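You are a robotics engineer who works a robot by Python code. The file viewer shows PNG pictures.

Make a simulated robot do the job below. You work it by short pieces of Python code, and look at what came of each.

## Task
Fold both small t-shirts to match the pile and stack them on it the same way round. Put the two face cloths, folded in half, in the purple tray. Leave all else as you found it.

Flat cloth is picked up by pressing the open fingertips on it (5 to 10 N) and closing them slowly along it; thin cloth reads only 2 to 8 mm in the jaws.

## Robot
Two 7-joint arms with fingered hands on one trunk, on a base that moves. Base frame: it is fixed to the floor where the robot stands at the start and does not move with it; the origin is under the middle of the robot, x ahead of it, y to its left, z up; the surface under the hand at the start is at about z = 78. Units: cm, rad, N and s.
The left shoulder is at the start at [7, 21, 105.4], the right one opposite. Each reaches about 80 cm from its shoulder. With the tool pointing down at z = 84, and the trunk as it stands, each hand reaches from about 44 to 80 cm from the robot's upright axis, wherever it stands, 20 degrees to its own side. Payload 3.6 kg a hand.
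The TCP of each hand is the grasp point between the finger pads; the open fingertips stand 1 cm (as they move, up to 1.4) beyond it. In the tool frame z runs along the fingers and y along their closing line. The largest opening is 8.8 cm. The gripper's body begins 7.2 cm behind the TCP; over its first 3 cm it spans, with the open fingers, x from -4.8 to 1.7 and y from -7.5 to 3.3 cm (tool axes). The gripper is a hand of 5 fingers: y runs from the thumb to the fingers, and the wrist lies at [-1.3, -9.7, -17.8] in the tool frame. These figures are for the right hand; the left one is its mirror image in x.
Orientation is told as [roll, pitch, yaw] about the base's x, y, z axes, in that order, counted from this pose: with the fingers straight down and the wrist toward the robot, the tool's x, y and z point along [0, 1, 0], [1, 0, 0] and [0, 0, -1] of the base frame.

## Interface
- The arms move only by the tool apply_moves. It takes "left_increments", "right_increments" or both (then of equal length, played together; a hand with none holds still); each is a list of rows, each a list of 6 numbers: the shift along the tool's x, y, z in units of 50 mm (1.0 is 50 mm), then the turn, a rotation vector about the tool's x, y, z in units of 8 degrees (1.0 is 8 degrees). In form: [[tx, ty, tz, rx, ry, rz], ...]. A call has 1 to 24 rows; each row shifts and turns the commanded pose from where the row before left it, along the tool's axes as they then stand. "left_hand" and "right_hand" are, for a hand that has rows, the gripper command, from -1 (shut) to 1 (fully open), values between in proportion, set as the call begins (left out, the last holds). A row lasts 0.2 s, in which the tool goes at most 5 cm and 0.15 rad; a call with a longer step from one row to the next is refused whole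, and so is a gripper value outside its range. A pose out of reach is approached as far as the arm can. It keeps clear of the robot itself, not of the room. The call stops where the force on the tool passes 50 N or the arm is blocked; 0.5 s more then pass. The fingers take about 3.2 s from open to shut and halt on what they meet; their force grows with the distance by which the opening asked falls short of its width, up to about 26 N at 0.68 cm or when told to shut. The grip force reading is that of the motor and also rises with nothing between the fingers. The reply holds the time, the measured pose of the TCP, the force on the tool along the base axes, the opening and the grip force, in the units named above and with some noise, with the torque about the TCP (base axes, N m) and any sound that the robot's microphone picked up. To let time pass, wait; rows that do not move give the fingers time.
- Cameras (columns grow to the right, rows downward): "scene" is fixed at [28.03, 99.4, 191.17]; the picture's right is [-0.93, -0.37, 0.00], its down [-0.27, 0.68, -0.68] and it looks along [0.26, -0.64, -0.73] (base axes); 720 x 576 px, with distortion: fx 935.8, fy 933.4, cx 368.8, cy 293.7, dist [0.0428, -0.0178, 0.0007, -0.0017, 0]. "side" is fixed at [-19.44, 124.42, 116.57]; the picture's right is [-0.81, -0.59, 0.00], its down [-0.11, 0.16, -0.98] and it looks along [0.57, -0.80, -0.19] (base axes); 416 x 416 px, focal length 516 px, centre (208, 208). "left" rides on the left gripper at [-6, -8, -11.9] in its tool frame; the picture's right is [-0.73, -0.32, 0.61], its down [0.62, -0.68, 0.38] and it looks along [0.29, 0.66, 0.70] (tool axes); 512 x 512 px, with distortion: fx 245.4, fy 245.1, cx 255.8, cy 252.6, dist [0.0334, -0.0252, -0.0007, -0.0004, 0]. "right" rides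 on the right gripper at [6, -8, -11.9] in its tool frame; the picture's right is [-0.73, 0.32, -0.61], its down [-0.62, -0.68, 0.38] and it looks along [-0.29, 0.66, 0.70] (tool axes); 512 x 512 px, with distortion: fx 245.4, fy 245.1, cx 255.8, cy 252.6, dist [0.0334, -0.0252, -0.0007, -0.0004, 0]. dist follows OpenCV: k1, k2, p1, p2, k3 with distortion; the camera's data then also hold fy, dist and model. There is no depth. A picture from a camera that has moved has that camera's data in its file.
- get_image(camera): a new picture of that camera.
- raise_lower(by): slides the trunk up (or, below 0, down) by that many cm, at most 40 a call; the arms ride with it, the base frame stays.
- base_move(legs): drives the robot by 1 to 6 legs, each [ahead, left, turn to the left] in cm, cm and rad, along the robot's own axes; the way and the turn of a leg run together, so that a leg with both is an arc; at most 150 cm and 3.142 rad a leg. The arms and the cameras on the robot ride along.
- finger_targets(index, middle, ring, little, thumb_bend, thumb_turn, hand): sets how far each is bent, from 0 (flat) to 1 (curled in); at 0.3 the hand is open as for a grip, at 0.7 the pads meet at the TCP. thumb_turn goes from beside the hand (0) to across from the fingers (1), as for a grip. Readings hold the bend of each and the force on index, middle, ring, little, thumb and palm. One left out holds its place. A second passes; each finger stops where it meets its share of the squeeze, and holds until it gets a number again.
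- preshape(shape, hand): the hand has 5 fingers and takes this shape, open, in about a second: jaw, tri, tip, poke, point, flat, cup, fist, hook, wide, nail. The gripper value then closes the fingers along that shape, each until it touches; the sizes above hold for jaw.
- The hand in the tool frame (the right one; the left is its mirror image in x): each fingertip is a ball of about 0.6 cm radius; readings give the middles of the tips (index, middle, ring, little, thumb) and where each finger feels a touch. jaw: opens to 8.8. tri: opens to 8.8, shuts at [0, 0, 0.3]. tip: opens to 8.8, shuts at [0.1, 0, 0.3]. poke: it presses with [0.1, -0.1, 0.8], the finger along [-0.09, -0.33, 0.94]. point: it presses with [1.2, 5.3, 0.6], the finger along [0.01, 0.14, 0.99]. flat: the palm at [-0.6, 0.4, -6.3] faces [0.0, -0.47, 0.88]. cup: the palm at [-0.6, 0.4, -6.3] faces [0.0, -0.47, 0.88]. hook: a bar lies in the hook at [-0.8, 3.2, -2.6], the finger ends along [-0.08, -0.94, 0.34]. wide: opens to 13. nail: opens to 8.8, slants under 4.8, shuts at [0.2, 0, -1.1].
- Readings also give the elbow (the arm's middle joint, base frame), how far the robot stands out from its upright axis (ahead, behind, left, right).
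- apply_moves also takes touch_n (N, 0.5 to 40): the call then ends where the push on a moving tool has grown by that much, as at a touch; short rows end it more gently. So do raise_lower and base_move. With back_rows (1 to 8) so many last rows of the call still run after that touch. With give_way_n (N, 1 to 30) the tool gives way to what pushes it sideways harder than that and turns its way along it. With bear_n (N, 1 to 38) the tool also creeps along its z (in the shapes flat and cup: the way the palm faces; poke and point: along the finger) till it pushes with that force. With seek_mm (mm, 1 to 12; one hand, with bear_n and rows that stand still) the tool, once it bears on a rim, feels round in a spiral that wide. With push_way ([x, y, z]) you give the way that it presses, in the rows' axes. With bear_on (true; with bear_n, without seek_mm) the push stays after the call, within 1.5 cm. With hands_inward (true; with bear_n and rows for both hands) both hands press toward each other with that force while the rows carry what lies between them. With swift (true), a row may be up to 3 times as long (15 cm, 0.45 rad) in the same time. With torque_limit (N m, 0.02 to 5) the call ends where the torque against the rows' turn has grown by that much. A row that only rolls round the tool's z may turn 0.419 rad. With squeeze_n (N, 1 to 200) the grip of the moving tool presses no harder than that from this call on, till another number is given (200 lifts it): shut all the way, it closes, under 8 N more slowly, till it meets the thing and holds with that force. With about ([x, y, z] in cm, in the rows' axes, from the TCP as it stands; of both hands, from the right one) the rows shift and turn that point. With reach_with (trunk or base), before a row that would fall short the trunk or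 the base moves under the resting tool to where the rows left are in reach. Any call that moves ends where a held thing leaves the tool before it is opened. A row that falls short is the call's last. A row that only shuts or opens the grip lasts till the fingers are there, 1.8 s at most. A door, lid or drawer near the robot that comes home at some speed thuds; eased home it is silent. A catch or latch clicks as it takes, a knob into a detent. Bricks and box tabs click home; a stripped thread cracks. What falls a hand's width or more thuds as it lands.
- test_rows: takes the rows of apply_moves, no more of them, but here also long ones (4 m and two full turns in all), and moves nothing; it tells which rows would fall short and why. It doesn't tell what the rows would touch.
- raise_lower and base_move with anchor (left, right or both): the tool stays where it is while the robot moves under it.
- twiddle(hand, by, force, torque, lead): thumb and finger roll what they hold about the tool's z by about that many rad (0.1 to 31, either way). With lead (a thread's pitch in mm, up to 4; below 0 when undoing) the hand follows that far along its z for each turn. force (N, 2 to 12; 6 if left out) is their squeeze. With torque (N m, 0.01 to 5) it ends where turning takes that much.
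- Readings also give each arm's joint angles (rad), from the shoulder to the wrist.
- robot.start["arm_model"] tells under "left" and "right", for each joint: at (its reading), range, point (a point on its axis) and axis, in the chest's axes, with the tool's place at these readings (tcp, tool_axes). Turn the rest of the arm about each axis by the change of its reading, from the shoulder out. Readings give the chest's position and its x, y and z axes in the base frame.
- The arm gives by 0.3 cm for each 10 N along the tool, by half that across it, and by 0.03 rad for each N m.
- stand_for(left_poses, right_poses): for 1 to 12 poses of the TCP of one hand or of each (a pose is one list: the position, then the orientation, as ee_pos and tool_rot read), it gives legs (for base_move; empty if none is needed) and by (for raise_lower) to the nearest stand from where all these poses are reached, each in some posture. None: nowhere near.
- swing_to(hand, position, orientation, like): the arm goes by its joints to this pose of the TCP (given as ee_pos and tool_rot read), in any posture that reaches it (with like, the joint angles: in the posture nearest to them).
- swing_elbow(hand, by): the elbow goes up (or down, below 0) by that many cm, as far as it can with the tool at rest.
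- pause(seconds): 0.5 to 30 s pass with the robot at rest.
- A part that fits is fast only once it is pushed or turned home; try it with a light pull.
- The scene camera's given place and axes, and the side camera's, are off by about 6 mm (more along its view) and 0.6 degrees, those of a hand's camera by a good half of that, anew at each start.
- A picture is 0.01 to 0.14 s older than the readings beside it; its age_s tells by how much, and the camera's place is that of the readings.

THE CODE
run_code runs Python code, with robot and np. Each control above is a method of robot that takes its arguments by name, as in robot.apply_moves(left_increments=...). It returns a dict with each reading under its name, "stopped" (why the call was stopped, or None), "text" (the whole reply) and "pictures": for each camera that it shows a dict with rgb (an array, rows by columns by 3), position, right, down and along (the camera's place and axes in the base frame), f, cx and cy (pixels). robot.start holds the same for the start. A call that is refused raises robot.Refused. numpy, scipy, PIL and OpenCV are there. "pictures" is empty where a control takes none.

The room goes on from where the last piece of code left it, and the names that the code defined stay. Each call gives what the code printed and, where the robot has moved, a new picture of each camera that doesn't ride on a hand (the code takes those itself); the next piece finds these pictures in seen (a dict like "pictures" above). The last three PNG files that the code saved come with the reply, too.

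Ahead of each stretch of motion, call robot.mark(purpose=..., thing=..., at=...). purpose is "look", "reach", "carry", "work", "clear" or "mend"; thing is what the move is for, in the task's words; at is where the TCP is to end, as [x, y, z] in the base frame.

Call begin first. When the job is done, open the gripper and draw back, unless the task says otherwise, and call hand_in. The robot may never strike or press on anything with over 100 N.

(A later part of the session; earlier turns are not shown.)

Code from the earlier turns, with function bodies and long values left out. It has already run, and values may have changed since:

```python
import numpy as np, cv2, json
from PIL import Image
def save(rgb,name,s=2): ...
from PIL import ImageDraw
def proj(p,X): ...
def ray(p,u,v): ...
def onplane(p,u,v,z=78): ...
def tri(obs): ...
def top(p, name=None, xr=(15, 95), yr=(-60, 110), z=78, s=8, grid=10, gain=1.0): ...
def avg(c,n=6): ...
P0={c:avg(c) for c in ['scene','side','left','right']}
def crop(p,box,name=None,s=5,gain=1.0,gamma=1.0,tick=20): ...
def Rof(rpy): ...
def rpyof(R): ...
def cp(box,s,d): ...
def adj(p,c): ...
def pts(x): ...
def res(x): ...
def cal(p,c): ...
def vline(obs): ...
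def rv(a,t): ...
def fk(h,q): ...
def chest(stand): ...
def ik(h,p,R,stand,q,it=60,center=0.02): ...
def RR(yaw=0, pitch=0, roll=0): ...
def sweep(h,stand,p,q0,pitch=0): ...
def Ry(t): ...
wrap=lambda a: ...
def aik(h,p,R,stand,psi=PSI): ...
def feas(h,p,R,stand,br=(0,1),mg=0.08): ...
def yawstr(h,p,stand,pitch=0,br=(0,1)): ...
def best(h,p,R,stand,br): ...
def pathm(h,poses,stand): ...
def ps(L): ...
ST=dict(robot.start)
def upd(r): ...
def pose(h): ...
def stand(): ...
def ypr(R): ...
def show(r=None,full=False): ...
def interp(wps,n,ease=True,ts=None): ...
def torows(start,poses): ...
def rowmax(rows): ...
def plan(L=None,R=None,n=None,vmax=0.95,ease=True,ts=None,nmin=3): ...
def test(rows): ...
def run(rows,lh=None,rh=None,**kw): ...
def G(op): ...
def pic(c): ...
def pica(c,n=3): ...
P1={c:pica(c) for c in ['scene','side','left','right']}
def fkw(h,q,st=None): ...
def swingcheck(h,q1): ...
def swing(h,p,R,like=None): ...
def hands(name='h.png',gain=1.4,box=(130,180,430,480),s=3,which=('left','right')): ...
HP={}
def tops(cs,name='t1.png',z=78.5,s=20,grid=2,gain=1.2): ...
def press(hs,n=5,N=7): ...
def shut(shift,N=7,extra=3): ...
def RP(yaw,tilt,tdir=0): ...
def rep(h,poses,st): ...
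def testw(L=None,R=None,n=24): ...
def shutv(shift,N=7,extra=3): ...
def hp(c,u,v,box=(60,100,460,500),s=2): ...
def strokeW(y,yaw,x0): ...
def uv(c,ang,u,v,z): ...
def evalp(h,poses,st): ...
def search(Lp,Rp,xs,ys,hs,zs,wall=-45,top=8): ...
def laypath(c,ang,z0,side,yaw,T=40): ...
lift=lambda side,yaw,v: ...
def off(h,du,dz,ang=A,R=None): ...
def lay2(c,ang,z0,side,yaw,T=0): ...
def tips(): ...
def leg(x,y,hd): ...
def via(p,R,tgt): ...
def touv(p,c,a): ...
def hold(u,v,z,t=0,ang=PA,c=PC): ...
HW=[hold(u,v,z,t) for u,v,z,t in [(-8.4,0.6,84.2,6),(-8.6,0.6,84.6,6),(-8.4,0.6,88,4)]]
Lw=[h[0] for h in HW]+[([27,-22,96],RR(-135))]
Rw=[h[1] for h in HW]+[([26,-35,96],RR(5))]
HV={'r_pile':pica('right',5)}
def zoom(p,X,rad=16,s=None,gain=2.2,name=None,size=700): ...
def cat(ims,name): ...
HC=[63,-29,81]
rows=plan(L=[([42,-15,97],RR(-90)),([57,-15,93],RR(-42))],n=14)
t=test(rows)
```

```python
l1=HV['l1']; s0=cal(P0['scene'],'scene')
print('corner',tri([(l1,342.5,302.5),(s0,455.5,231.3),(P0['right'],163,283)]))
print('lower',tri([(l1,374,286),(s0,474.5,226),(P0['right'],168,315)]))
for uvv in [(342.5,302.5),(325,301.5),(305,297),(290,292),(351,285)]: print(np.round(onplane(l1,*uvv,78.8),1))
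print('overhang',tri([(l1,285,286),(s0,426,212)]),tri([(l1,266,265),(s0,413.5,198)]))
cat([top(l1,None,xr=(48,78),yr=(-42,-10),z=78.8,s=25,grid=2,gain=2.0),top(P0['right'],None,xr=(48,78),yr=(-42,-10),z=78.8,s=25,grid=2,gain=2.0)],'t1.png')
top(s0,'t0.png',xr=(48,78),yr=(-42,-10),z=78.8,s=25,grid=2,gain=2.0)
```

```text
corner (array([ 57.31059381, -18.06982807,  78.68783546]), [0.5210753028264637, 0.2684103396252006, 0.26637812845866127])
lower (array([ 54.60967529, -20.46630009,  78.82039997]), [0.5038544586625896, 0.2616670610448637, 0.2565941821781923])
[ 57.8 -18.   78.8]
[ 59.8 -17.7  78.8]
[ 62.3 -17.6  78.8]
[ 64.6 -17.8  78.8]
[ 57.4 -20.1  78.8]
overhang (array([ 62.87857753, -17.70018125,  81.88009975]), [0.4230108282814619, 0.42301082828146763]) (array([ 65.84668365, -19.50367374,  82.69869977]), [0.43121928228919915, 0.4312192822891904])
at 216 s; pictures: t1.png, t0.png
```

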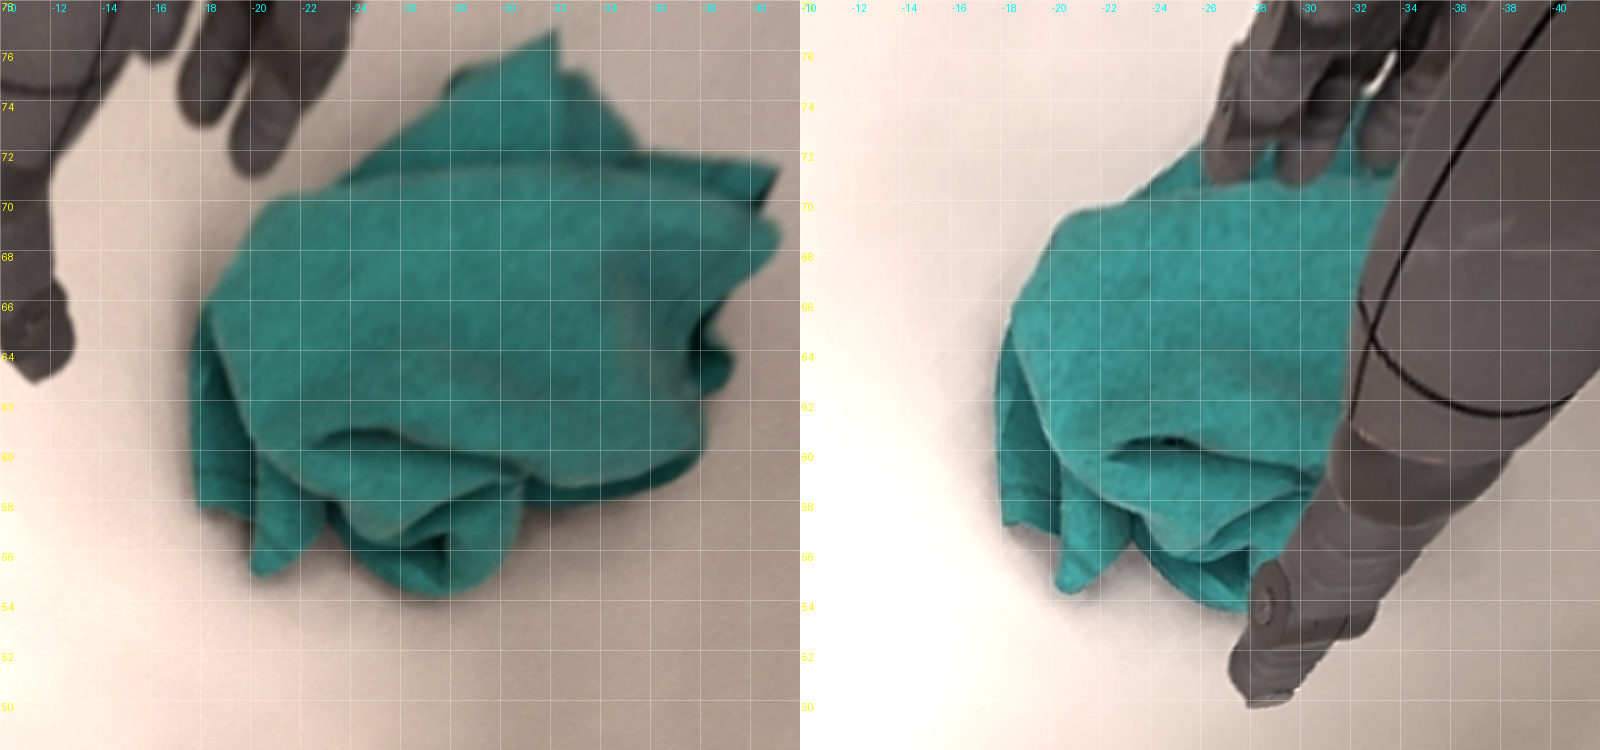

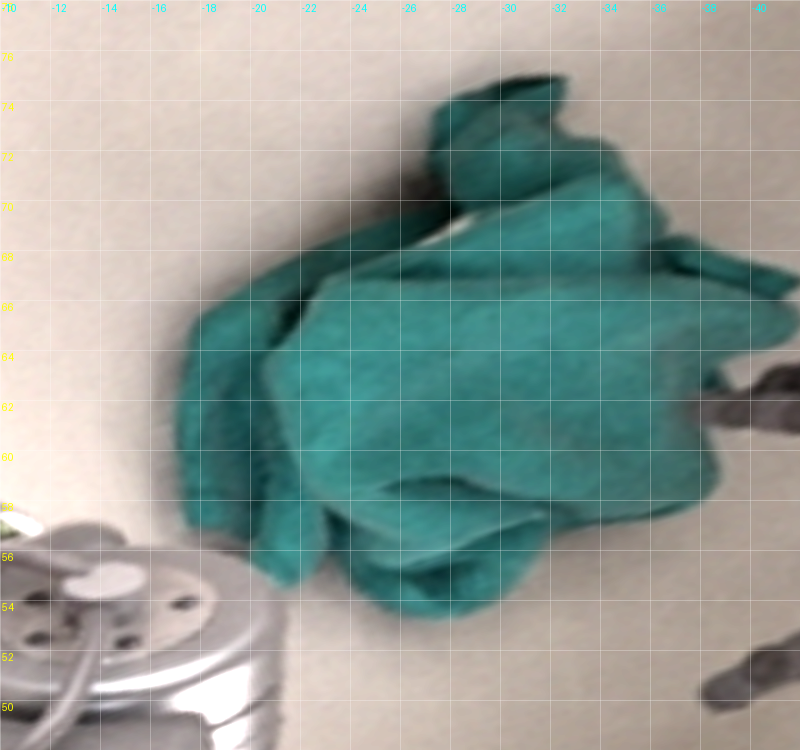

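```python
robot.mark(purpose='reach',thing='teal t-shirt, free corner',at=[60.7,-19.1,79.2])
rows=plan(L=[([60.3,-14.3,84],RR(-16)),([60.7,-15,80.9],RR(-10)),([60.7,-19.1,80.6],RR(-10))],n=13,ts=[0,2,3,4.5]); t=test(rows)
if 'short' not in t:
    r=run(rows,lh=G(4.0)); show(r)
    hands(box=(60,100,460,500),s=3,which=('left',),gain=2.0); tips()
```

```text
13 rows: every row is in reach
left fingertips at the last pose, as now bent (base frame): [[63.4, -20.1, 80.3], [63.6, -18.7, 80.4], [64.0, -17.4, 80.6], [64.3, -16.2, 81.6], [57.9, -18.7, 80.3]]
l [ 60.7 -19.2  80.6] [-9.9 -0.   0. ] F [0.1, 0.7, 0.1] op 3.91 gf 0.0 ff [0.0, 0.1, 0.1, 0.0, 0.0, 0.1] q [1.36, 0.58, -2.0, 1.29, 0.77, -1.02, 1.83] el [48.3, 8.4, 114.4]
r [ 26.  -35.1  95.5] [ 4.7 -0.1  0. ] F [0.1, 0.0, -0.9] op 4.42 gf 0.0 ff [0.1, 0.1, 0.1, 0.1, 0.0, 0.0] q [1.06, 0.86, -1.2, 1.97, 1.15, -1.03, 0.17] el [-12.7, -40.7, 111.4]
t 219.2 stand [ -0.15   7.66  -0.81 121.33]
left [[63.2, -20.2, 80.1], [63.3, -18.7, 80.3], [63.7, -17.3, 80.5], [64.0, -16.2, 81.6], [58.0, -18.7, 80.4]]
right [[28.8, -34.3, 95.1], [28.9, -35.8, 95.2], [29.0, -37.2, 95.5], [29.3, -38.5, 96.5], [23.1, -35.3, 95.3]]
at 220 s; pictures: scene, side, h.png
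```

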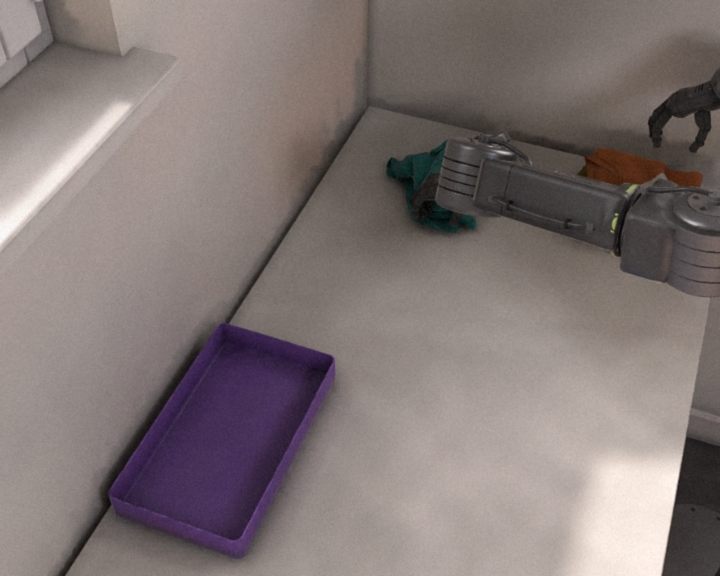

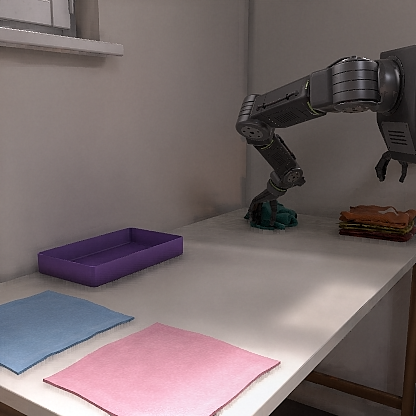

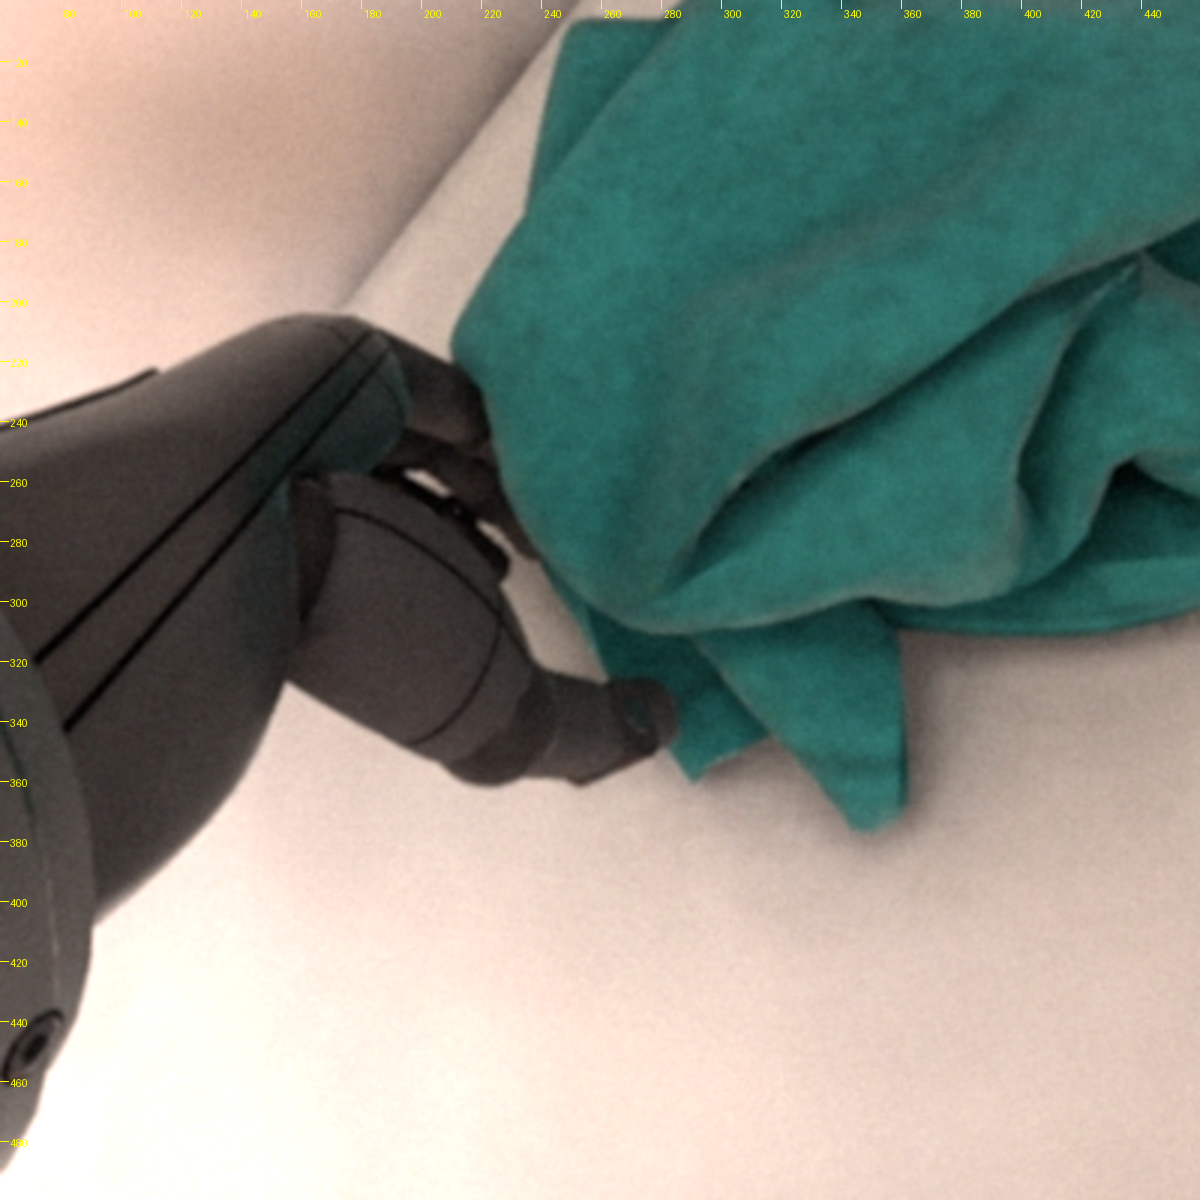

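```python
print(onplane(HP['left'],291,360,78.7),onplane(HP['left'],252,305,78.7))
r=run(plan(L=[([60.7,-20.0,80.3],RR(-8)),([60.7,-20.0,79.5],RR(-8))],n=4))
r=press(['left'],n=5); show(r)
r=shutv({'left':(0,0)}); show(r)
robot.mark(purpose='work',thing='teal t-shirt, lift it out of the heap',at=[56,-14,100])
rows=plan(L=[([59,-17.5,84],RR(-12)),([56,-14,100],RR(-35,10))],n=10); t=test(rows)
if 'short' not in t and ST['left_grip_force']>20:
    r=run(rows); show(r)
    hands(box=(60,100,460,500),s=2,gain=2.0); crop(pica('side'),(210,130,350,250),'c.png',s=7,gain=2.0)
```

```text
[ 57.44513959 -17.90153527  78.7       ] [ 62.300878   -17.58457934  78.7       ]
l [ 60.7 -20.   79.2] [-7.7  0.2 -0.3] F [0.0, 1.1, 7.1] op 3.98 gf 0.1 ff [0.1, 0.0, 0.1, 0.0, 0.1, 0.0] q [1.31, 0.52, -1.98, 1.19, 0.77, -1.02, 1.84] el [47.4, 7.0, 113.1]
r [ 26.  -35.1  95.5] [ 4.7 -0.   0. ] F [0.3, 0.1, -1.0] op 4.42 gf 0.0 ff [0.0, 0.0, 0.0, 0.0, 0.0, 0.0] q [1.06, 0.86, -1.2, 1.97, 1.16, -1.03, 0.17] el [-12.7, -40.7, 111.4]
t 222.6 stand [ -0.25   7.73  -0.81 121.34]
l [ 60.7 -20.1  79.2] [-7.8  0.1 -0.3] F [0.1, -0.5, 7.5] op 0.0 gf 25.5 ff [0.1, 0.0, 0.1, 0.0, 0.1, 0.0] q [1.31, 0.52, -1.98, 1.2, 0.77, -1.02, 1.84] el [47.51, 7.0, 113.1]
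r [ 25.9 -35.1  95.5] [ 4.7 -0.   0. ] F [0.3, 0.3, -0.9] op 4.42 gf 0.1 ff [0.0, 0.0, 0.1, 0.0, 0.1, 0.0] q [1.06, 0.86, -1.2, 1.97, 1.16, -1.03, 0.17] el [-12.7, -40.7, 111.4]
t 226.6 stand [ -0.26   7.7   -0.81 121.34]
10 rows: every row is in reach
left fingertips at the last pose, as now bent (base frame): [[56.1, -14.7, 99.4], [57.0, -13.4, 99.4], [57.3, -12.0, 99.6], [58.0, -11.0, 100.8], [55.5, -13.4, 99.3]]
l [ 56.  -13.9  99.7] [-34.9  10.2   0.1] F [0.8, 0.1, -1.0] op 0.0 gf 26.0 ff [0.0, 0.0, 0.1, 0.0, 0.0, 0.0] q [1.78, 1.06, -2.01, 2.08, 0.67, -1.12, 1.53] el [49.9, 22.5, 123.6]
r [ 26.  -35.1  95.5] [ 4.7 -0.1  0. ] F [0.7, 0.2, -0.1] op 4.42 gf 0.1 ff [0.0, 0.1, 0.0, 0.0, 0.0, 0.0] q [1.06, 0.86, -1.19, 1.97, 1.16, -1.04, 0.17] el [-12.7, -40.8, 111.3]
t 229.1 stand [ -0.14   7.74  -0.81 121.09]
at 230 s; pictures: scene, side, h.png, c.png
```

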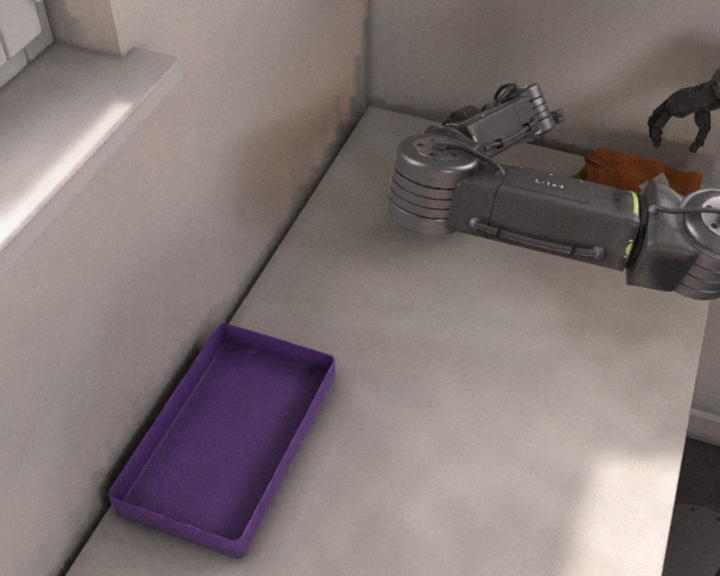

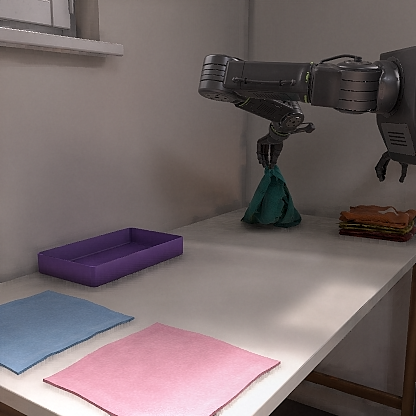

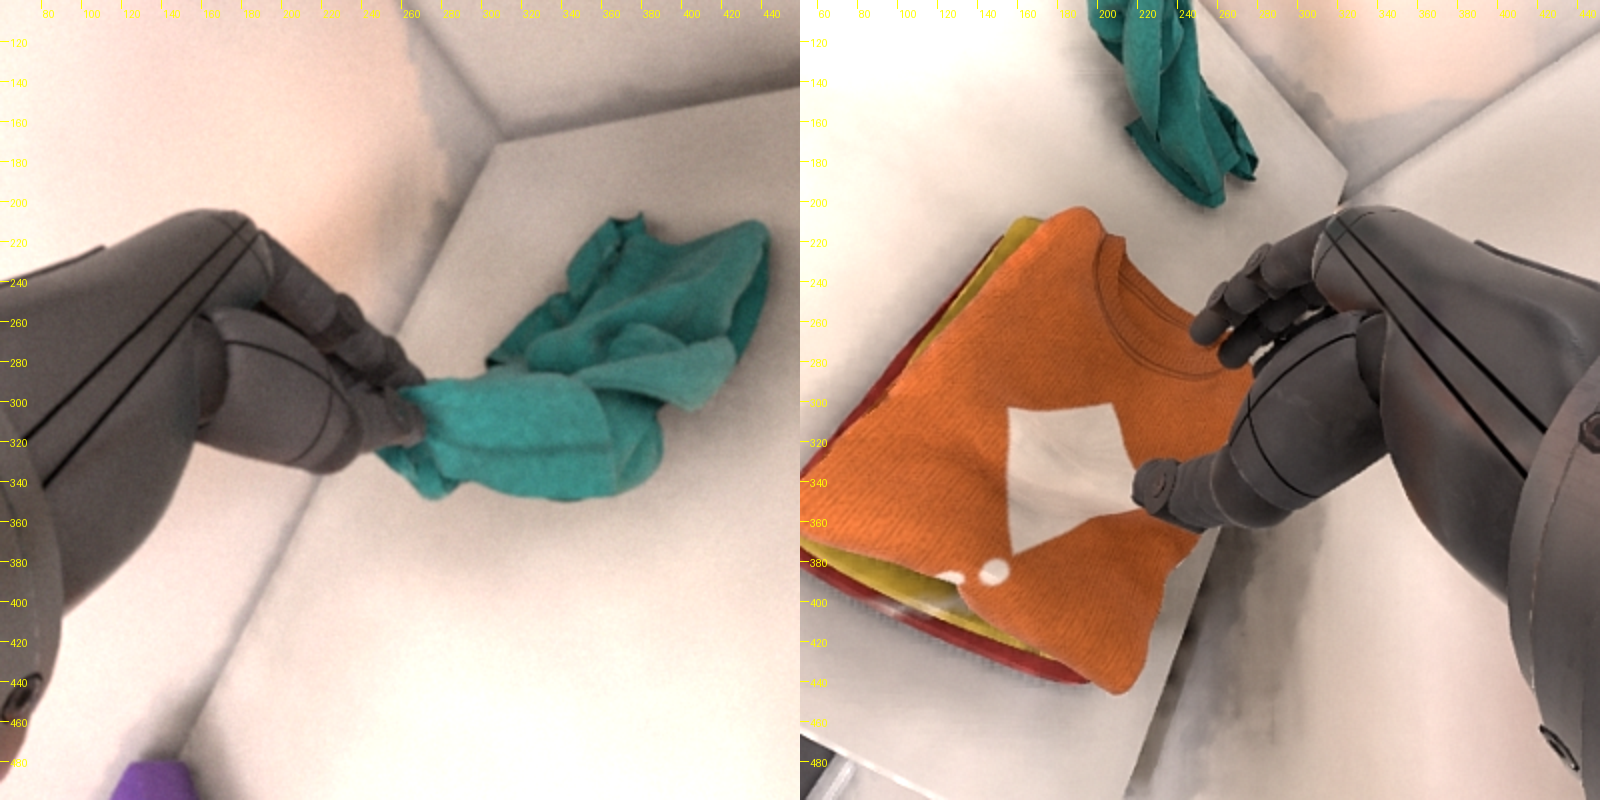

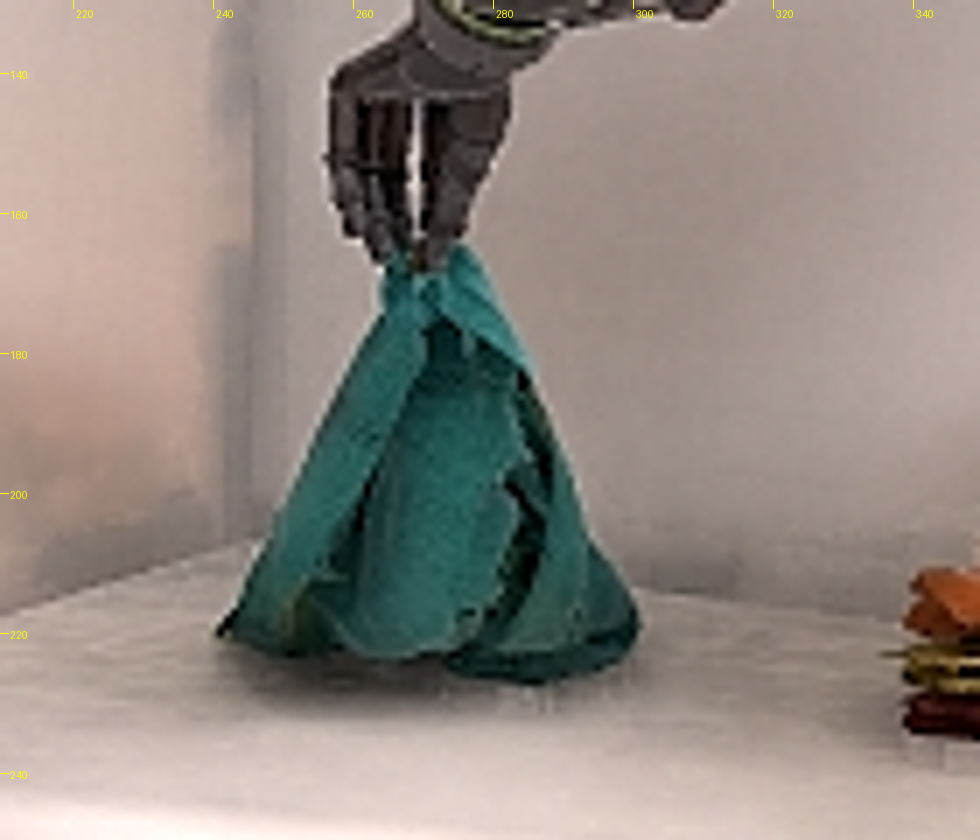

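```python
st=(0,0,0,140.3)
for p in ([45,10,136],[48,8,136],[50,5,136],[42,5,136]):
    print(p,[(y,t,round(float(best('left',p,RR(y,t),st,(0,))[0]),2)) for y,t in ((-30,30),(-30,50),(-60,20),(-60,45),(-80,30),(-90,45))])
```

```text
[45, 10, 136] [(-30, 30, 0.02), (-30, 50, -0.09), (-60, 20, 0.34), (-60, 45, 0.24), (-80, 30, 0.53), (-90, 45, 0.39)]
[48, 8, 136] [(-30, 30, 0.14), (-30, 50, 0.03), (-60, 20, 0.46), (-60, 45, 0.34), (-80, 30, 0.58), (-90, 45, 0.4)]
[50, 5, 136] [(-30, 30, 0.23), (-30, 50, 0.11), (-60, 20, 0.54), (-60, 45, 0.41), (-80, 30, 0.6), (-90, 45, 0.43)]
[42, 5, 136] [(-30, 30, -0.05), (-30, 50, -0.17), (-60, 20, 0.23), (-60, 45, 0.1), (-80, 30, 0.38), (-90, 45, 0.49)]
at 230 s; pictures: none, as the robot has not moved
```

```python
def rel(p,yaw=None,pitch=0):
    c,Cm=chest(stand()); q=Cm@np.array([p[0],p[1],0])+[c[0],c[1],p[2]]
    return q,RR(np.degrees(stand()[2])+yaw,pitch)
robot.mark(purpose='work',thing='teal t-shirt, lift it to hang free',at=[42,22,136])
r=upd(robot.raise_lower(by=18.5)); show(r)
rows=plan(L=[rel([53,18,129],-30,15),rel([48,10,136],-65,25)],n=13); t=test(rows)
if 'short' not in t:
    r=run(rows); show(r)
    r=upd(robot.base_move(legs=[leg(-7,12,0)])); show(r)
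    robot.pause(seconds=1.0)
    crop(pica('side'),(150,0,350,280),'c.png',s=4,gain=2.0)
    crop(pica('scene'),(330,60,620,460),'a.png',s=3,gain=2.0)
    crop(pica('right'),(0,0,512,512),'b.png',s=2,gain=1.6)
```

```text
l [ 56.1 -14.  118.2] [-34.9  10.2   0.1] F [0.6, 0.2, -1.1] op 0.0 gf 25.7 ff [0.0, 0.0, 0.1, 0.0, 0.0, 0.1] q [1.78, 1.06, -2.01, 2.08, 0.67, -1.12, 1.53] el [49.9, 22.5, 142.1]
r [ 26.1 -35.1 113.9] [ 4.7 -0.1  0. ] F [0.2, 0.4, -1.7] op 4.42 gf 0.1 ff [0.0, 0.0, 0.0, 0.0, 0.0, 0.0] q [1.06, 0.86, -1.19, 1.97, 1.16, -1.03, 0.17] el [-12.7, -40.8, 129.8]
t 232.8 stand [-8.0000e-02  7.6800e+00 -8.1000e-01  1.3962e+02]
13 rows: every row is in reach
left fingertips at the last pose, as now bent (base frame): [[39.5, -20.4, 136.0], [40.9, -21.0, 135.9], [42.4, -20.9, 136.0], [43.6, -21.1, 137.1], [40.5, -19.7, 135.6]]
l [ 40.3 -20.2 136.2] [-1.115e+02  2.490e+01 -1.000e-01] F [1.9, 0.7, -1.3] op 0.0 gf 25.8 ff [0.1, 0.0, 0.0, 0.1, 0.0, 0.0] q [1.92, 1.09, -1.71, 2.03, 2.11, -0.61, -0.36] el [49.3, 23.8, 145.2]
r [ 26.1 -35.1 114. ] [ 4.7 -0.1  0. ] F [0.1, 0.5, -1.5] op 4.42 gf 0.0 ff [0.0, 0.0, 0.0, 0.1, 0.0, 0.0] q [1.06, 0.86, -1.2, 1.97, 1.15, -1.03, 0.17] el [-12.7, -40.7, 129.9]
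t 236.5 stand [-1.0000e-01  7.6900e+00 -8.1000e-01  1.3986e+02]
l [ 41.4  20.9 136.2] [-66.5  25.   -0.1] F [0.9, 1.5, -1.0] op 0.0 gf 25.5 ff [0.1, 0.0, 0.0, 0.1, 0.0, 0.1] q [1.92, 1.09, -1.71, 2.03, 2.11, -0.61, -0.36] el [16.7, 58.3, 145.2]
r [ 42.    0.3 114. ] [49.8 -0.2  0. ] F [-0.1, 0.3, -0.8] op 4.42 gf 0.0 ff [0.1, 0.1, 0.0, 0.1, 0.0, 0.1] q [1.06, 0.86, -1.2, 1.97, 1.16, -1.03, 0.17] el [18.7, -31.1, 129.9]
t 239.7 stand [-6.8200e+00  1.1970e+01 -1.8000e-02  1.3986e+02]
at 244 s; pictures: scene, side, c.png, a.png, b.png
```

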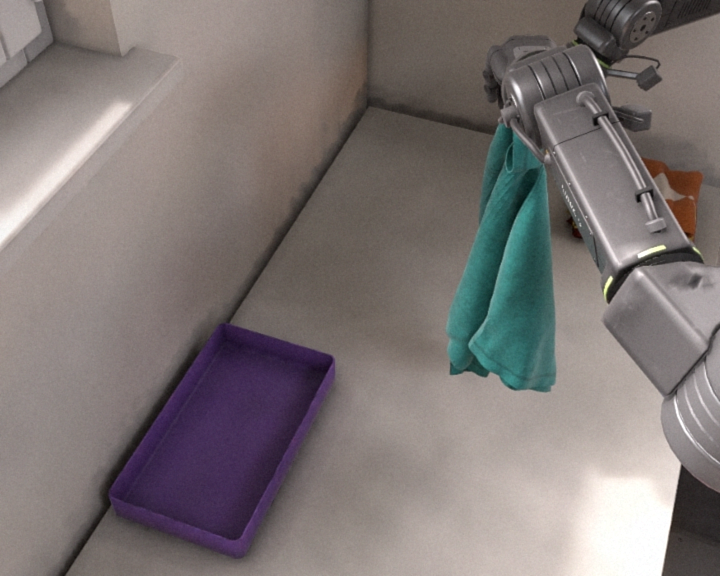

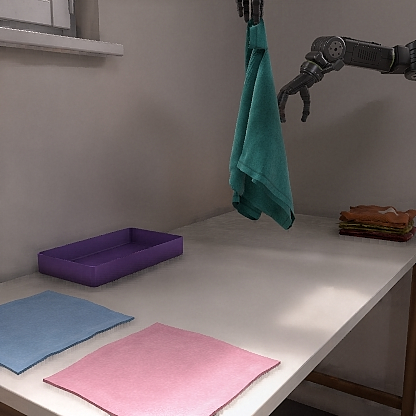

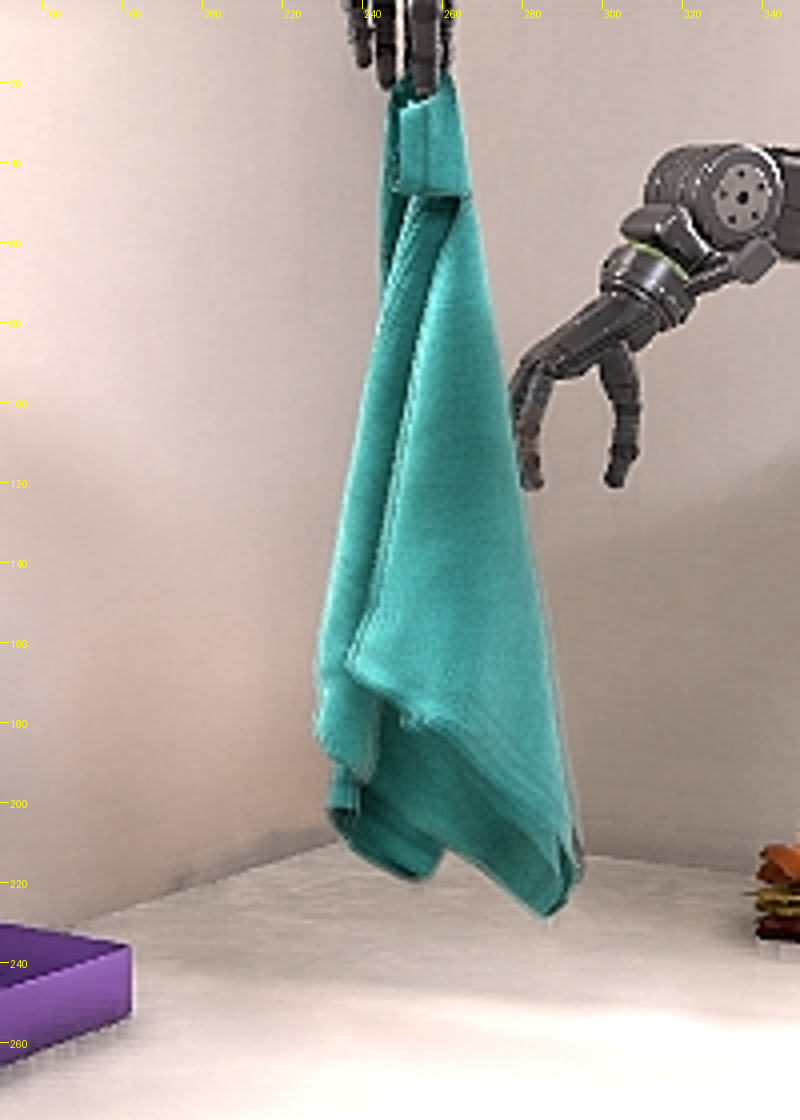

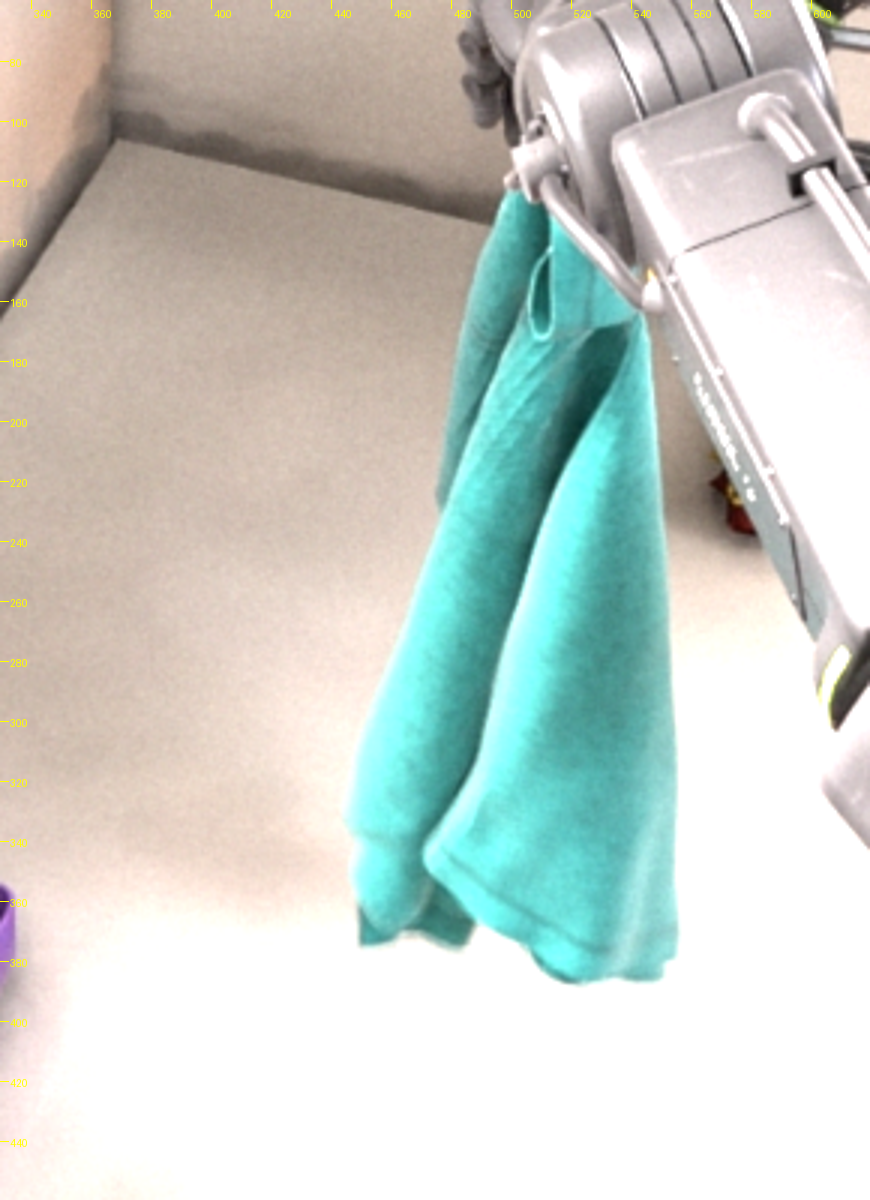

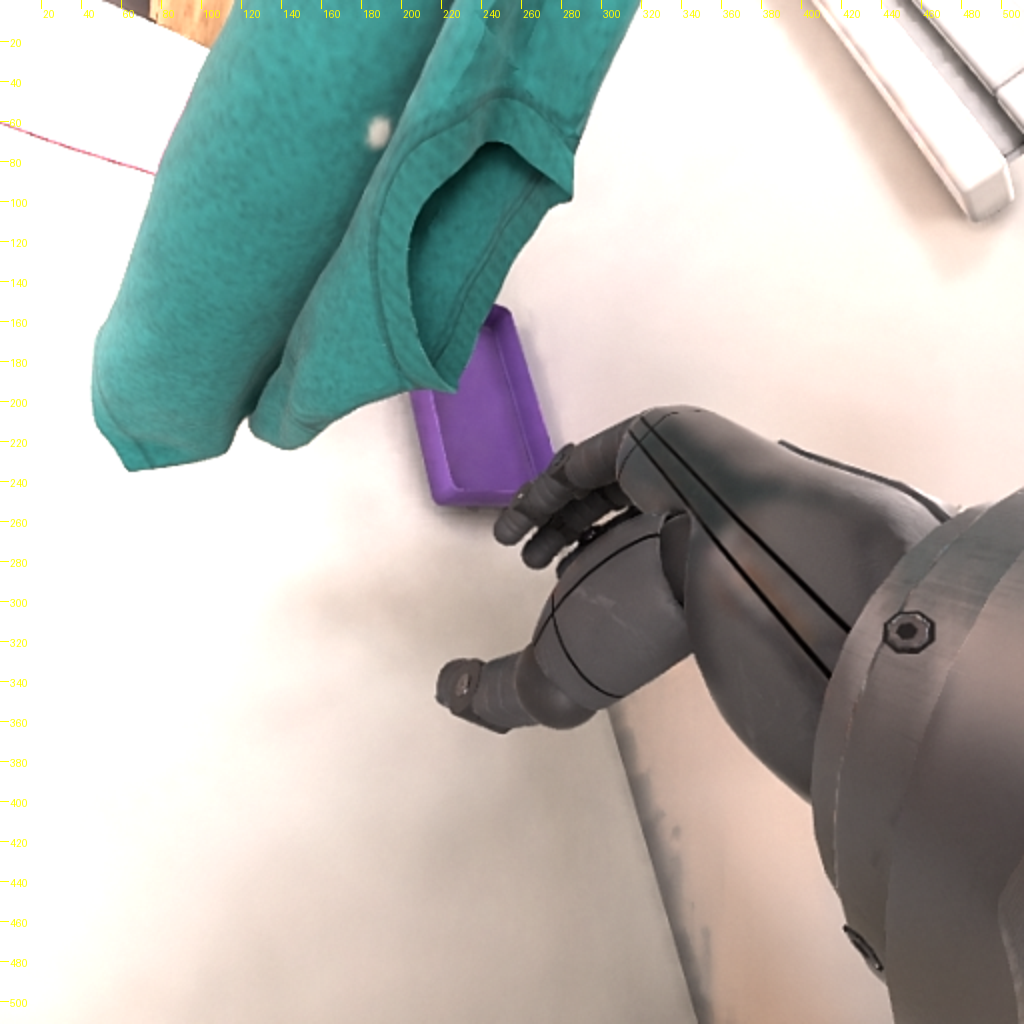

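```python
V={c:pica(c,4) for c in ('scene','side','right','left')}
def epi(p,u,v,zs):
    return [onplane(p,u,v,z) for z in zs]
def mark_img(p,pts,box,s,gain=1.6,name=None,labels=None):
    im=crop(p,box,None,s=s,gain=gain); d=ImageDraw.Draw(im)
    for i,X in enumerate(pts):
        q=proj(p,X)
        if np.isnan(q).any(): continue
        x,y=(q[0]-box[0]+.5)*s,(q[1]-box[1]+.5)*s
        d.ellipse([x-3,y-3,x+3,y+3],outline=(255,0,0)); d.text((x+4,y-4),labels[i] if labels else '%d'%X[2],fill=(255,0,0))
    if name: im.save(name)
    return im
print(tri([(V['right'],227,194.5),(V['scene'],477,230)]))
print(tri([(V['right'],64,234),(V['side'],286,228),(V['scene'],549,386)]))
E=epi(V['right'],227,194.5,range(100,116,2))+epi(V['right'],285,98.5,range(112,124,2))+epi(V['right'],145,223,range(88,108,3))
cat([mark_img(V['scene'],E,(410,100,580,400),4),mark_img(V['side'],E,(200,0,320,240),5)],'a.png')
crop(V['right'],(20,0,340,260),'b.png',s=4,gain=1.6)
crop(V['left'],(100,100,512,512),'c.png',s=2,gain=1.6)
```

```text
(array([ 46.46286929,  12.15559792, 108.73629657]), [0.20075756862280197, 0.20075756862280195])
(array([33.8644153 , 16.67293293, 88.51330214]), [0.5251958671520777, 0.9634903547223558, 1.1193611201307478])
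at 244 s; pictures: a.png, b.png, c.png
```

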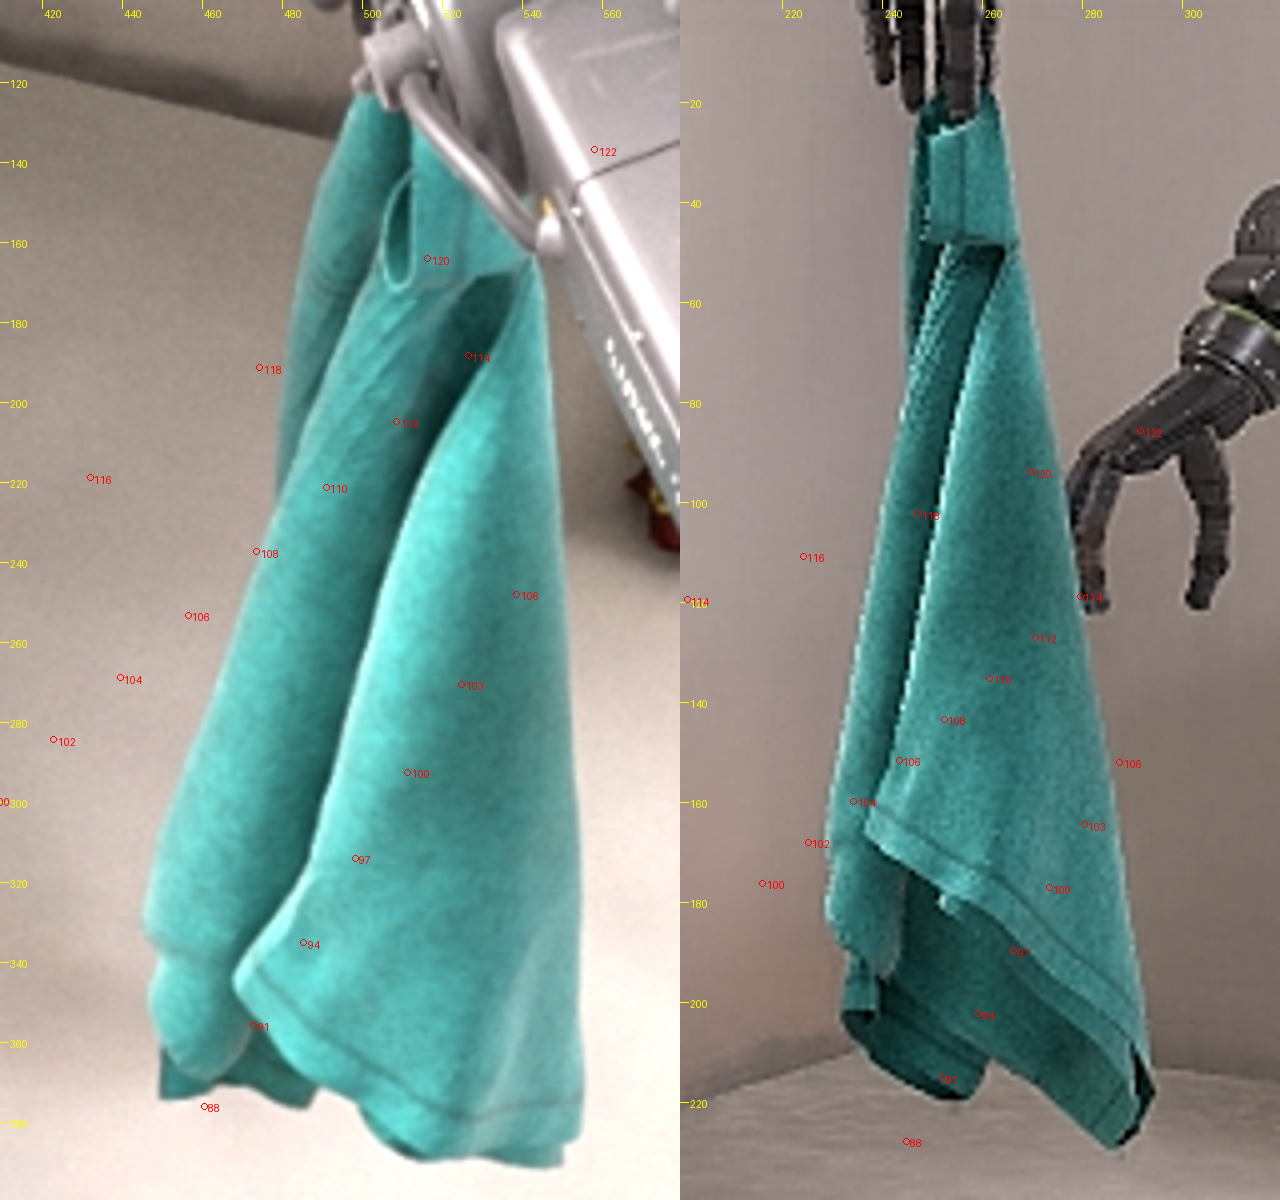

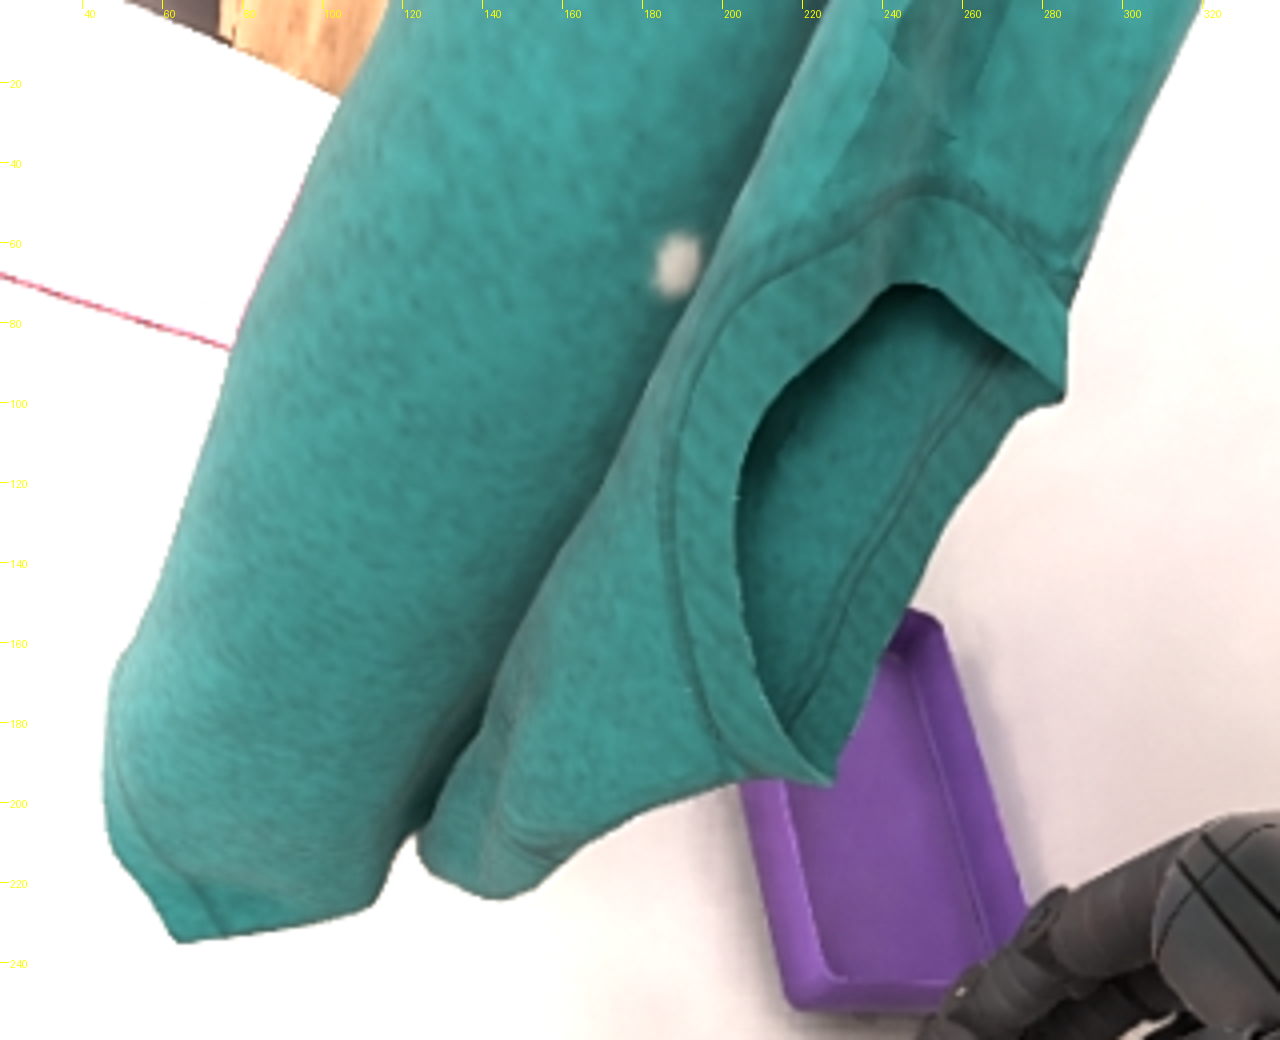

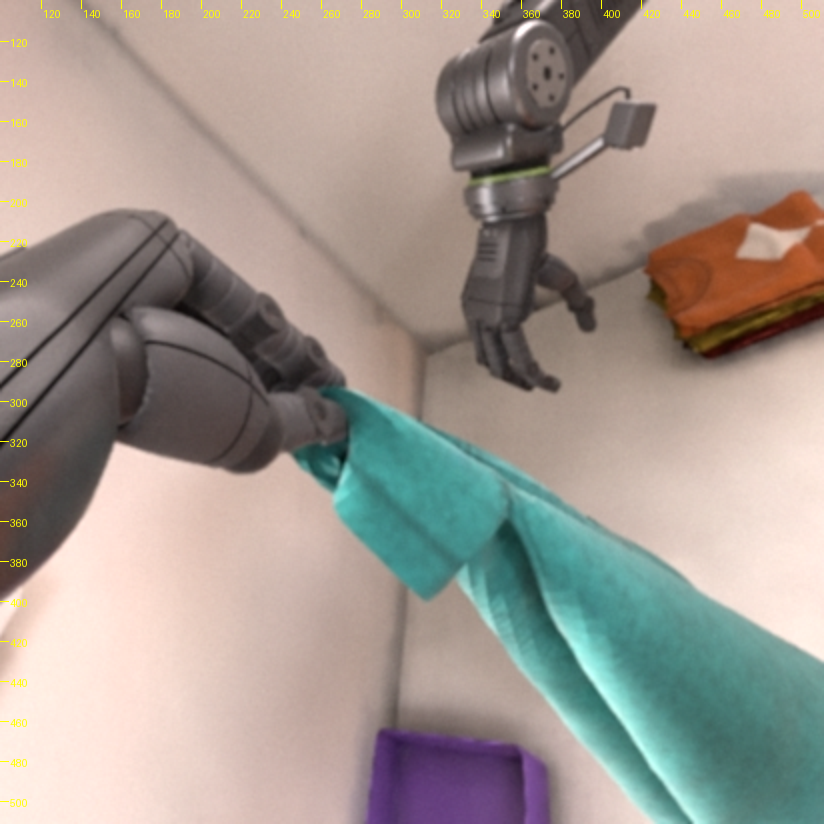

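```python
CP=np.array([46.5,12.2,108.7])
def ray_at(p,u,v,X,dist):
    o,d=ray(p,u,v); b=d@(X-o); c=(X-o)@(X-o)-dist**2; q=b*b-c
    return [np.round(o+d*(b+s*np.sqrt(max(q,0))),1) for s in (-1,1)]
print('seam',ray_at(V['right'],160,215,CP,9.6)); print('upper collar',ray_at(V['right'],285,98.5,CP,10.0)); print('neck bottom',ray_at(V['right'],207,108,CP,7.3))
print('sleeve bottom',tri([(V['scene'],449.5,374),(V['side'],232,203)]),tri([(V['scene'],486,376),(V['side'],254,219)]),tri([(V['right'],145,223),(V['side'],254,219)]))
st=stand()
for lp,ly in (([37,22,139],-88),([36,22,139],-100),([41.4,20.9,139],-88)):
    print(lp,ly,round(float(best('left',lp,RR(ly,25),st,(0,))[0]),2))
for p in ([42,16,101],[37,16,104],[41,15,104]):
    print(p,[(y,ro,round(float(best('right',p,RR(y,0,ro),st,(0,))[0]),2)) for y in (10,25,45) for ro in (45,65)])
```

```text
seam [array([ 38.4,   7.5, 110.6]), array([ 42.5,  13.9, 100.1])]
upper collar [array([ 46.1,  14.6, 118.4]), array([ 48.1,  17.1, 117.3])]
neck bottom [array([ 42.5,  17.2, 113.1]), array([ 42.5,  17.2, 113.1])]
sleeve bottom (array([44.84977262, 24.97207869, 94.91028834]), [0.06505489768431008, 0.06505489768432]) (array([41.13023466, 20.54290708, 90.8813582 ]), [0.2510057213606517, 0.25100572136065613]) (array([43.4402219 , 17.88434484, 90.27716449]), [0.4573894157482912, 0.4573894157482778])
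[37, 22, 139] -88 0.39
[36, 22, 139] -100 0.27
[41.4, 20.9, 139] -88 0.4
[42, 16, 101] [(10, 45, 0.9), (10, 65, 0.89), (25, 45, 0.91), (25, 65, 0.77), (45, 45, 0.71), (45, 65, 0.38)]
[37, 16, 104] [(10, 45, 0.64), (10, 65, 0.78), (25, 45, 0.77), (25, 65, 0.93), (45, 45, 0.85), (45, 65, 0.54)]
[41, 15, 104] [(10, 45, 0.77), (10, 65, 0.92), (25, 45, 0.92), (25, 65, 0.84), (45, 45, 0.71), (45, 65, 0.45)]
at 244 s; pictures: none, as the robot has not moved
```

```python
print(pose('left')); print(pose('right')); print(stand())
P={c:pic(c) for c in ['scene','side','left','right']}
from PIL import Image
Image.fromarray(P['scene']['rgb']).save('a.png')
Image.fromarray(P['side']['rgb']).resize((832,832)).save('b.png')
Image.fromarray(np.hstack([P['left']['rgb'],P['right']['rgb']])).resize((1800,900)).save('c.png')
```

```text
(array([ 41.4 ,  20.93, 136.16]), array([[ 0.91753668,  0.36114937,  0.16642589],
       [ 0.39764703, -0.83139607, -0.38814612],
       [-0.0018129 ,  0.42231706, -0.90644637]]))
(array([ 42.01,   0.27, 114.01]), array([[-7.63683728e-01,  6.45585389e-01, -2.58235533e-03],
       [ 6.45590554e-01,  7.63677619e-01, -3.05472677e-03],
       [-2.16840434e-19, -3.99998933e-03, -9.99992000e-01]]))
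(-6.82, 11.97, -0.018, 139.86)
at 244 s; pictures: a.png, b.png, c.png
```

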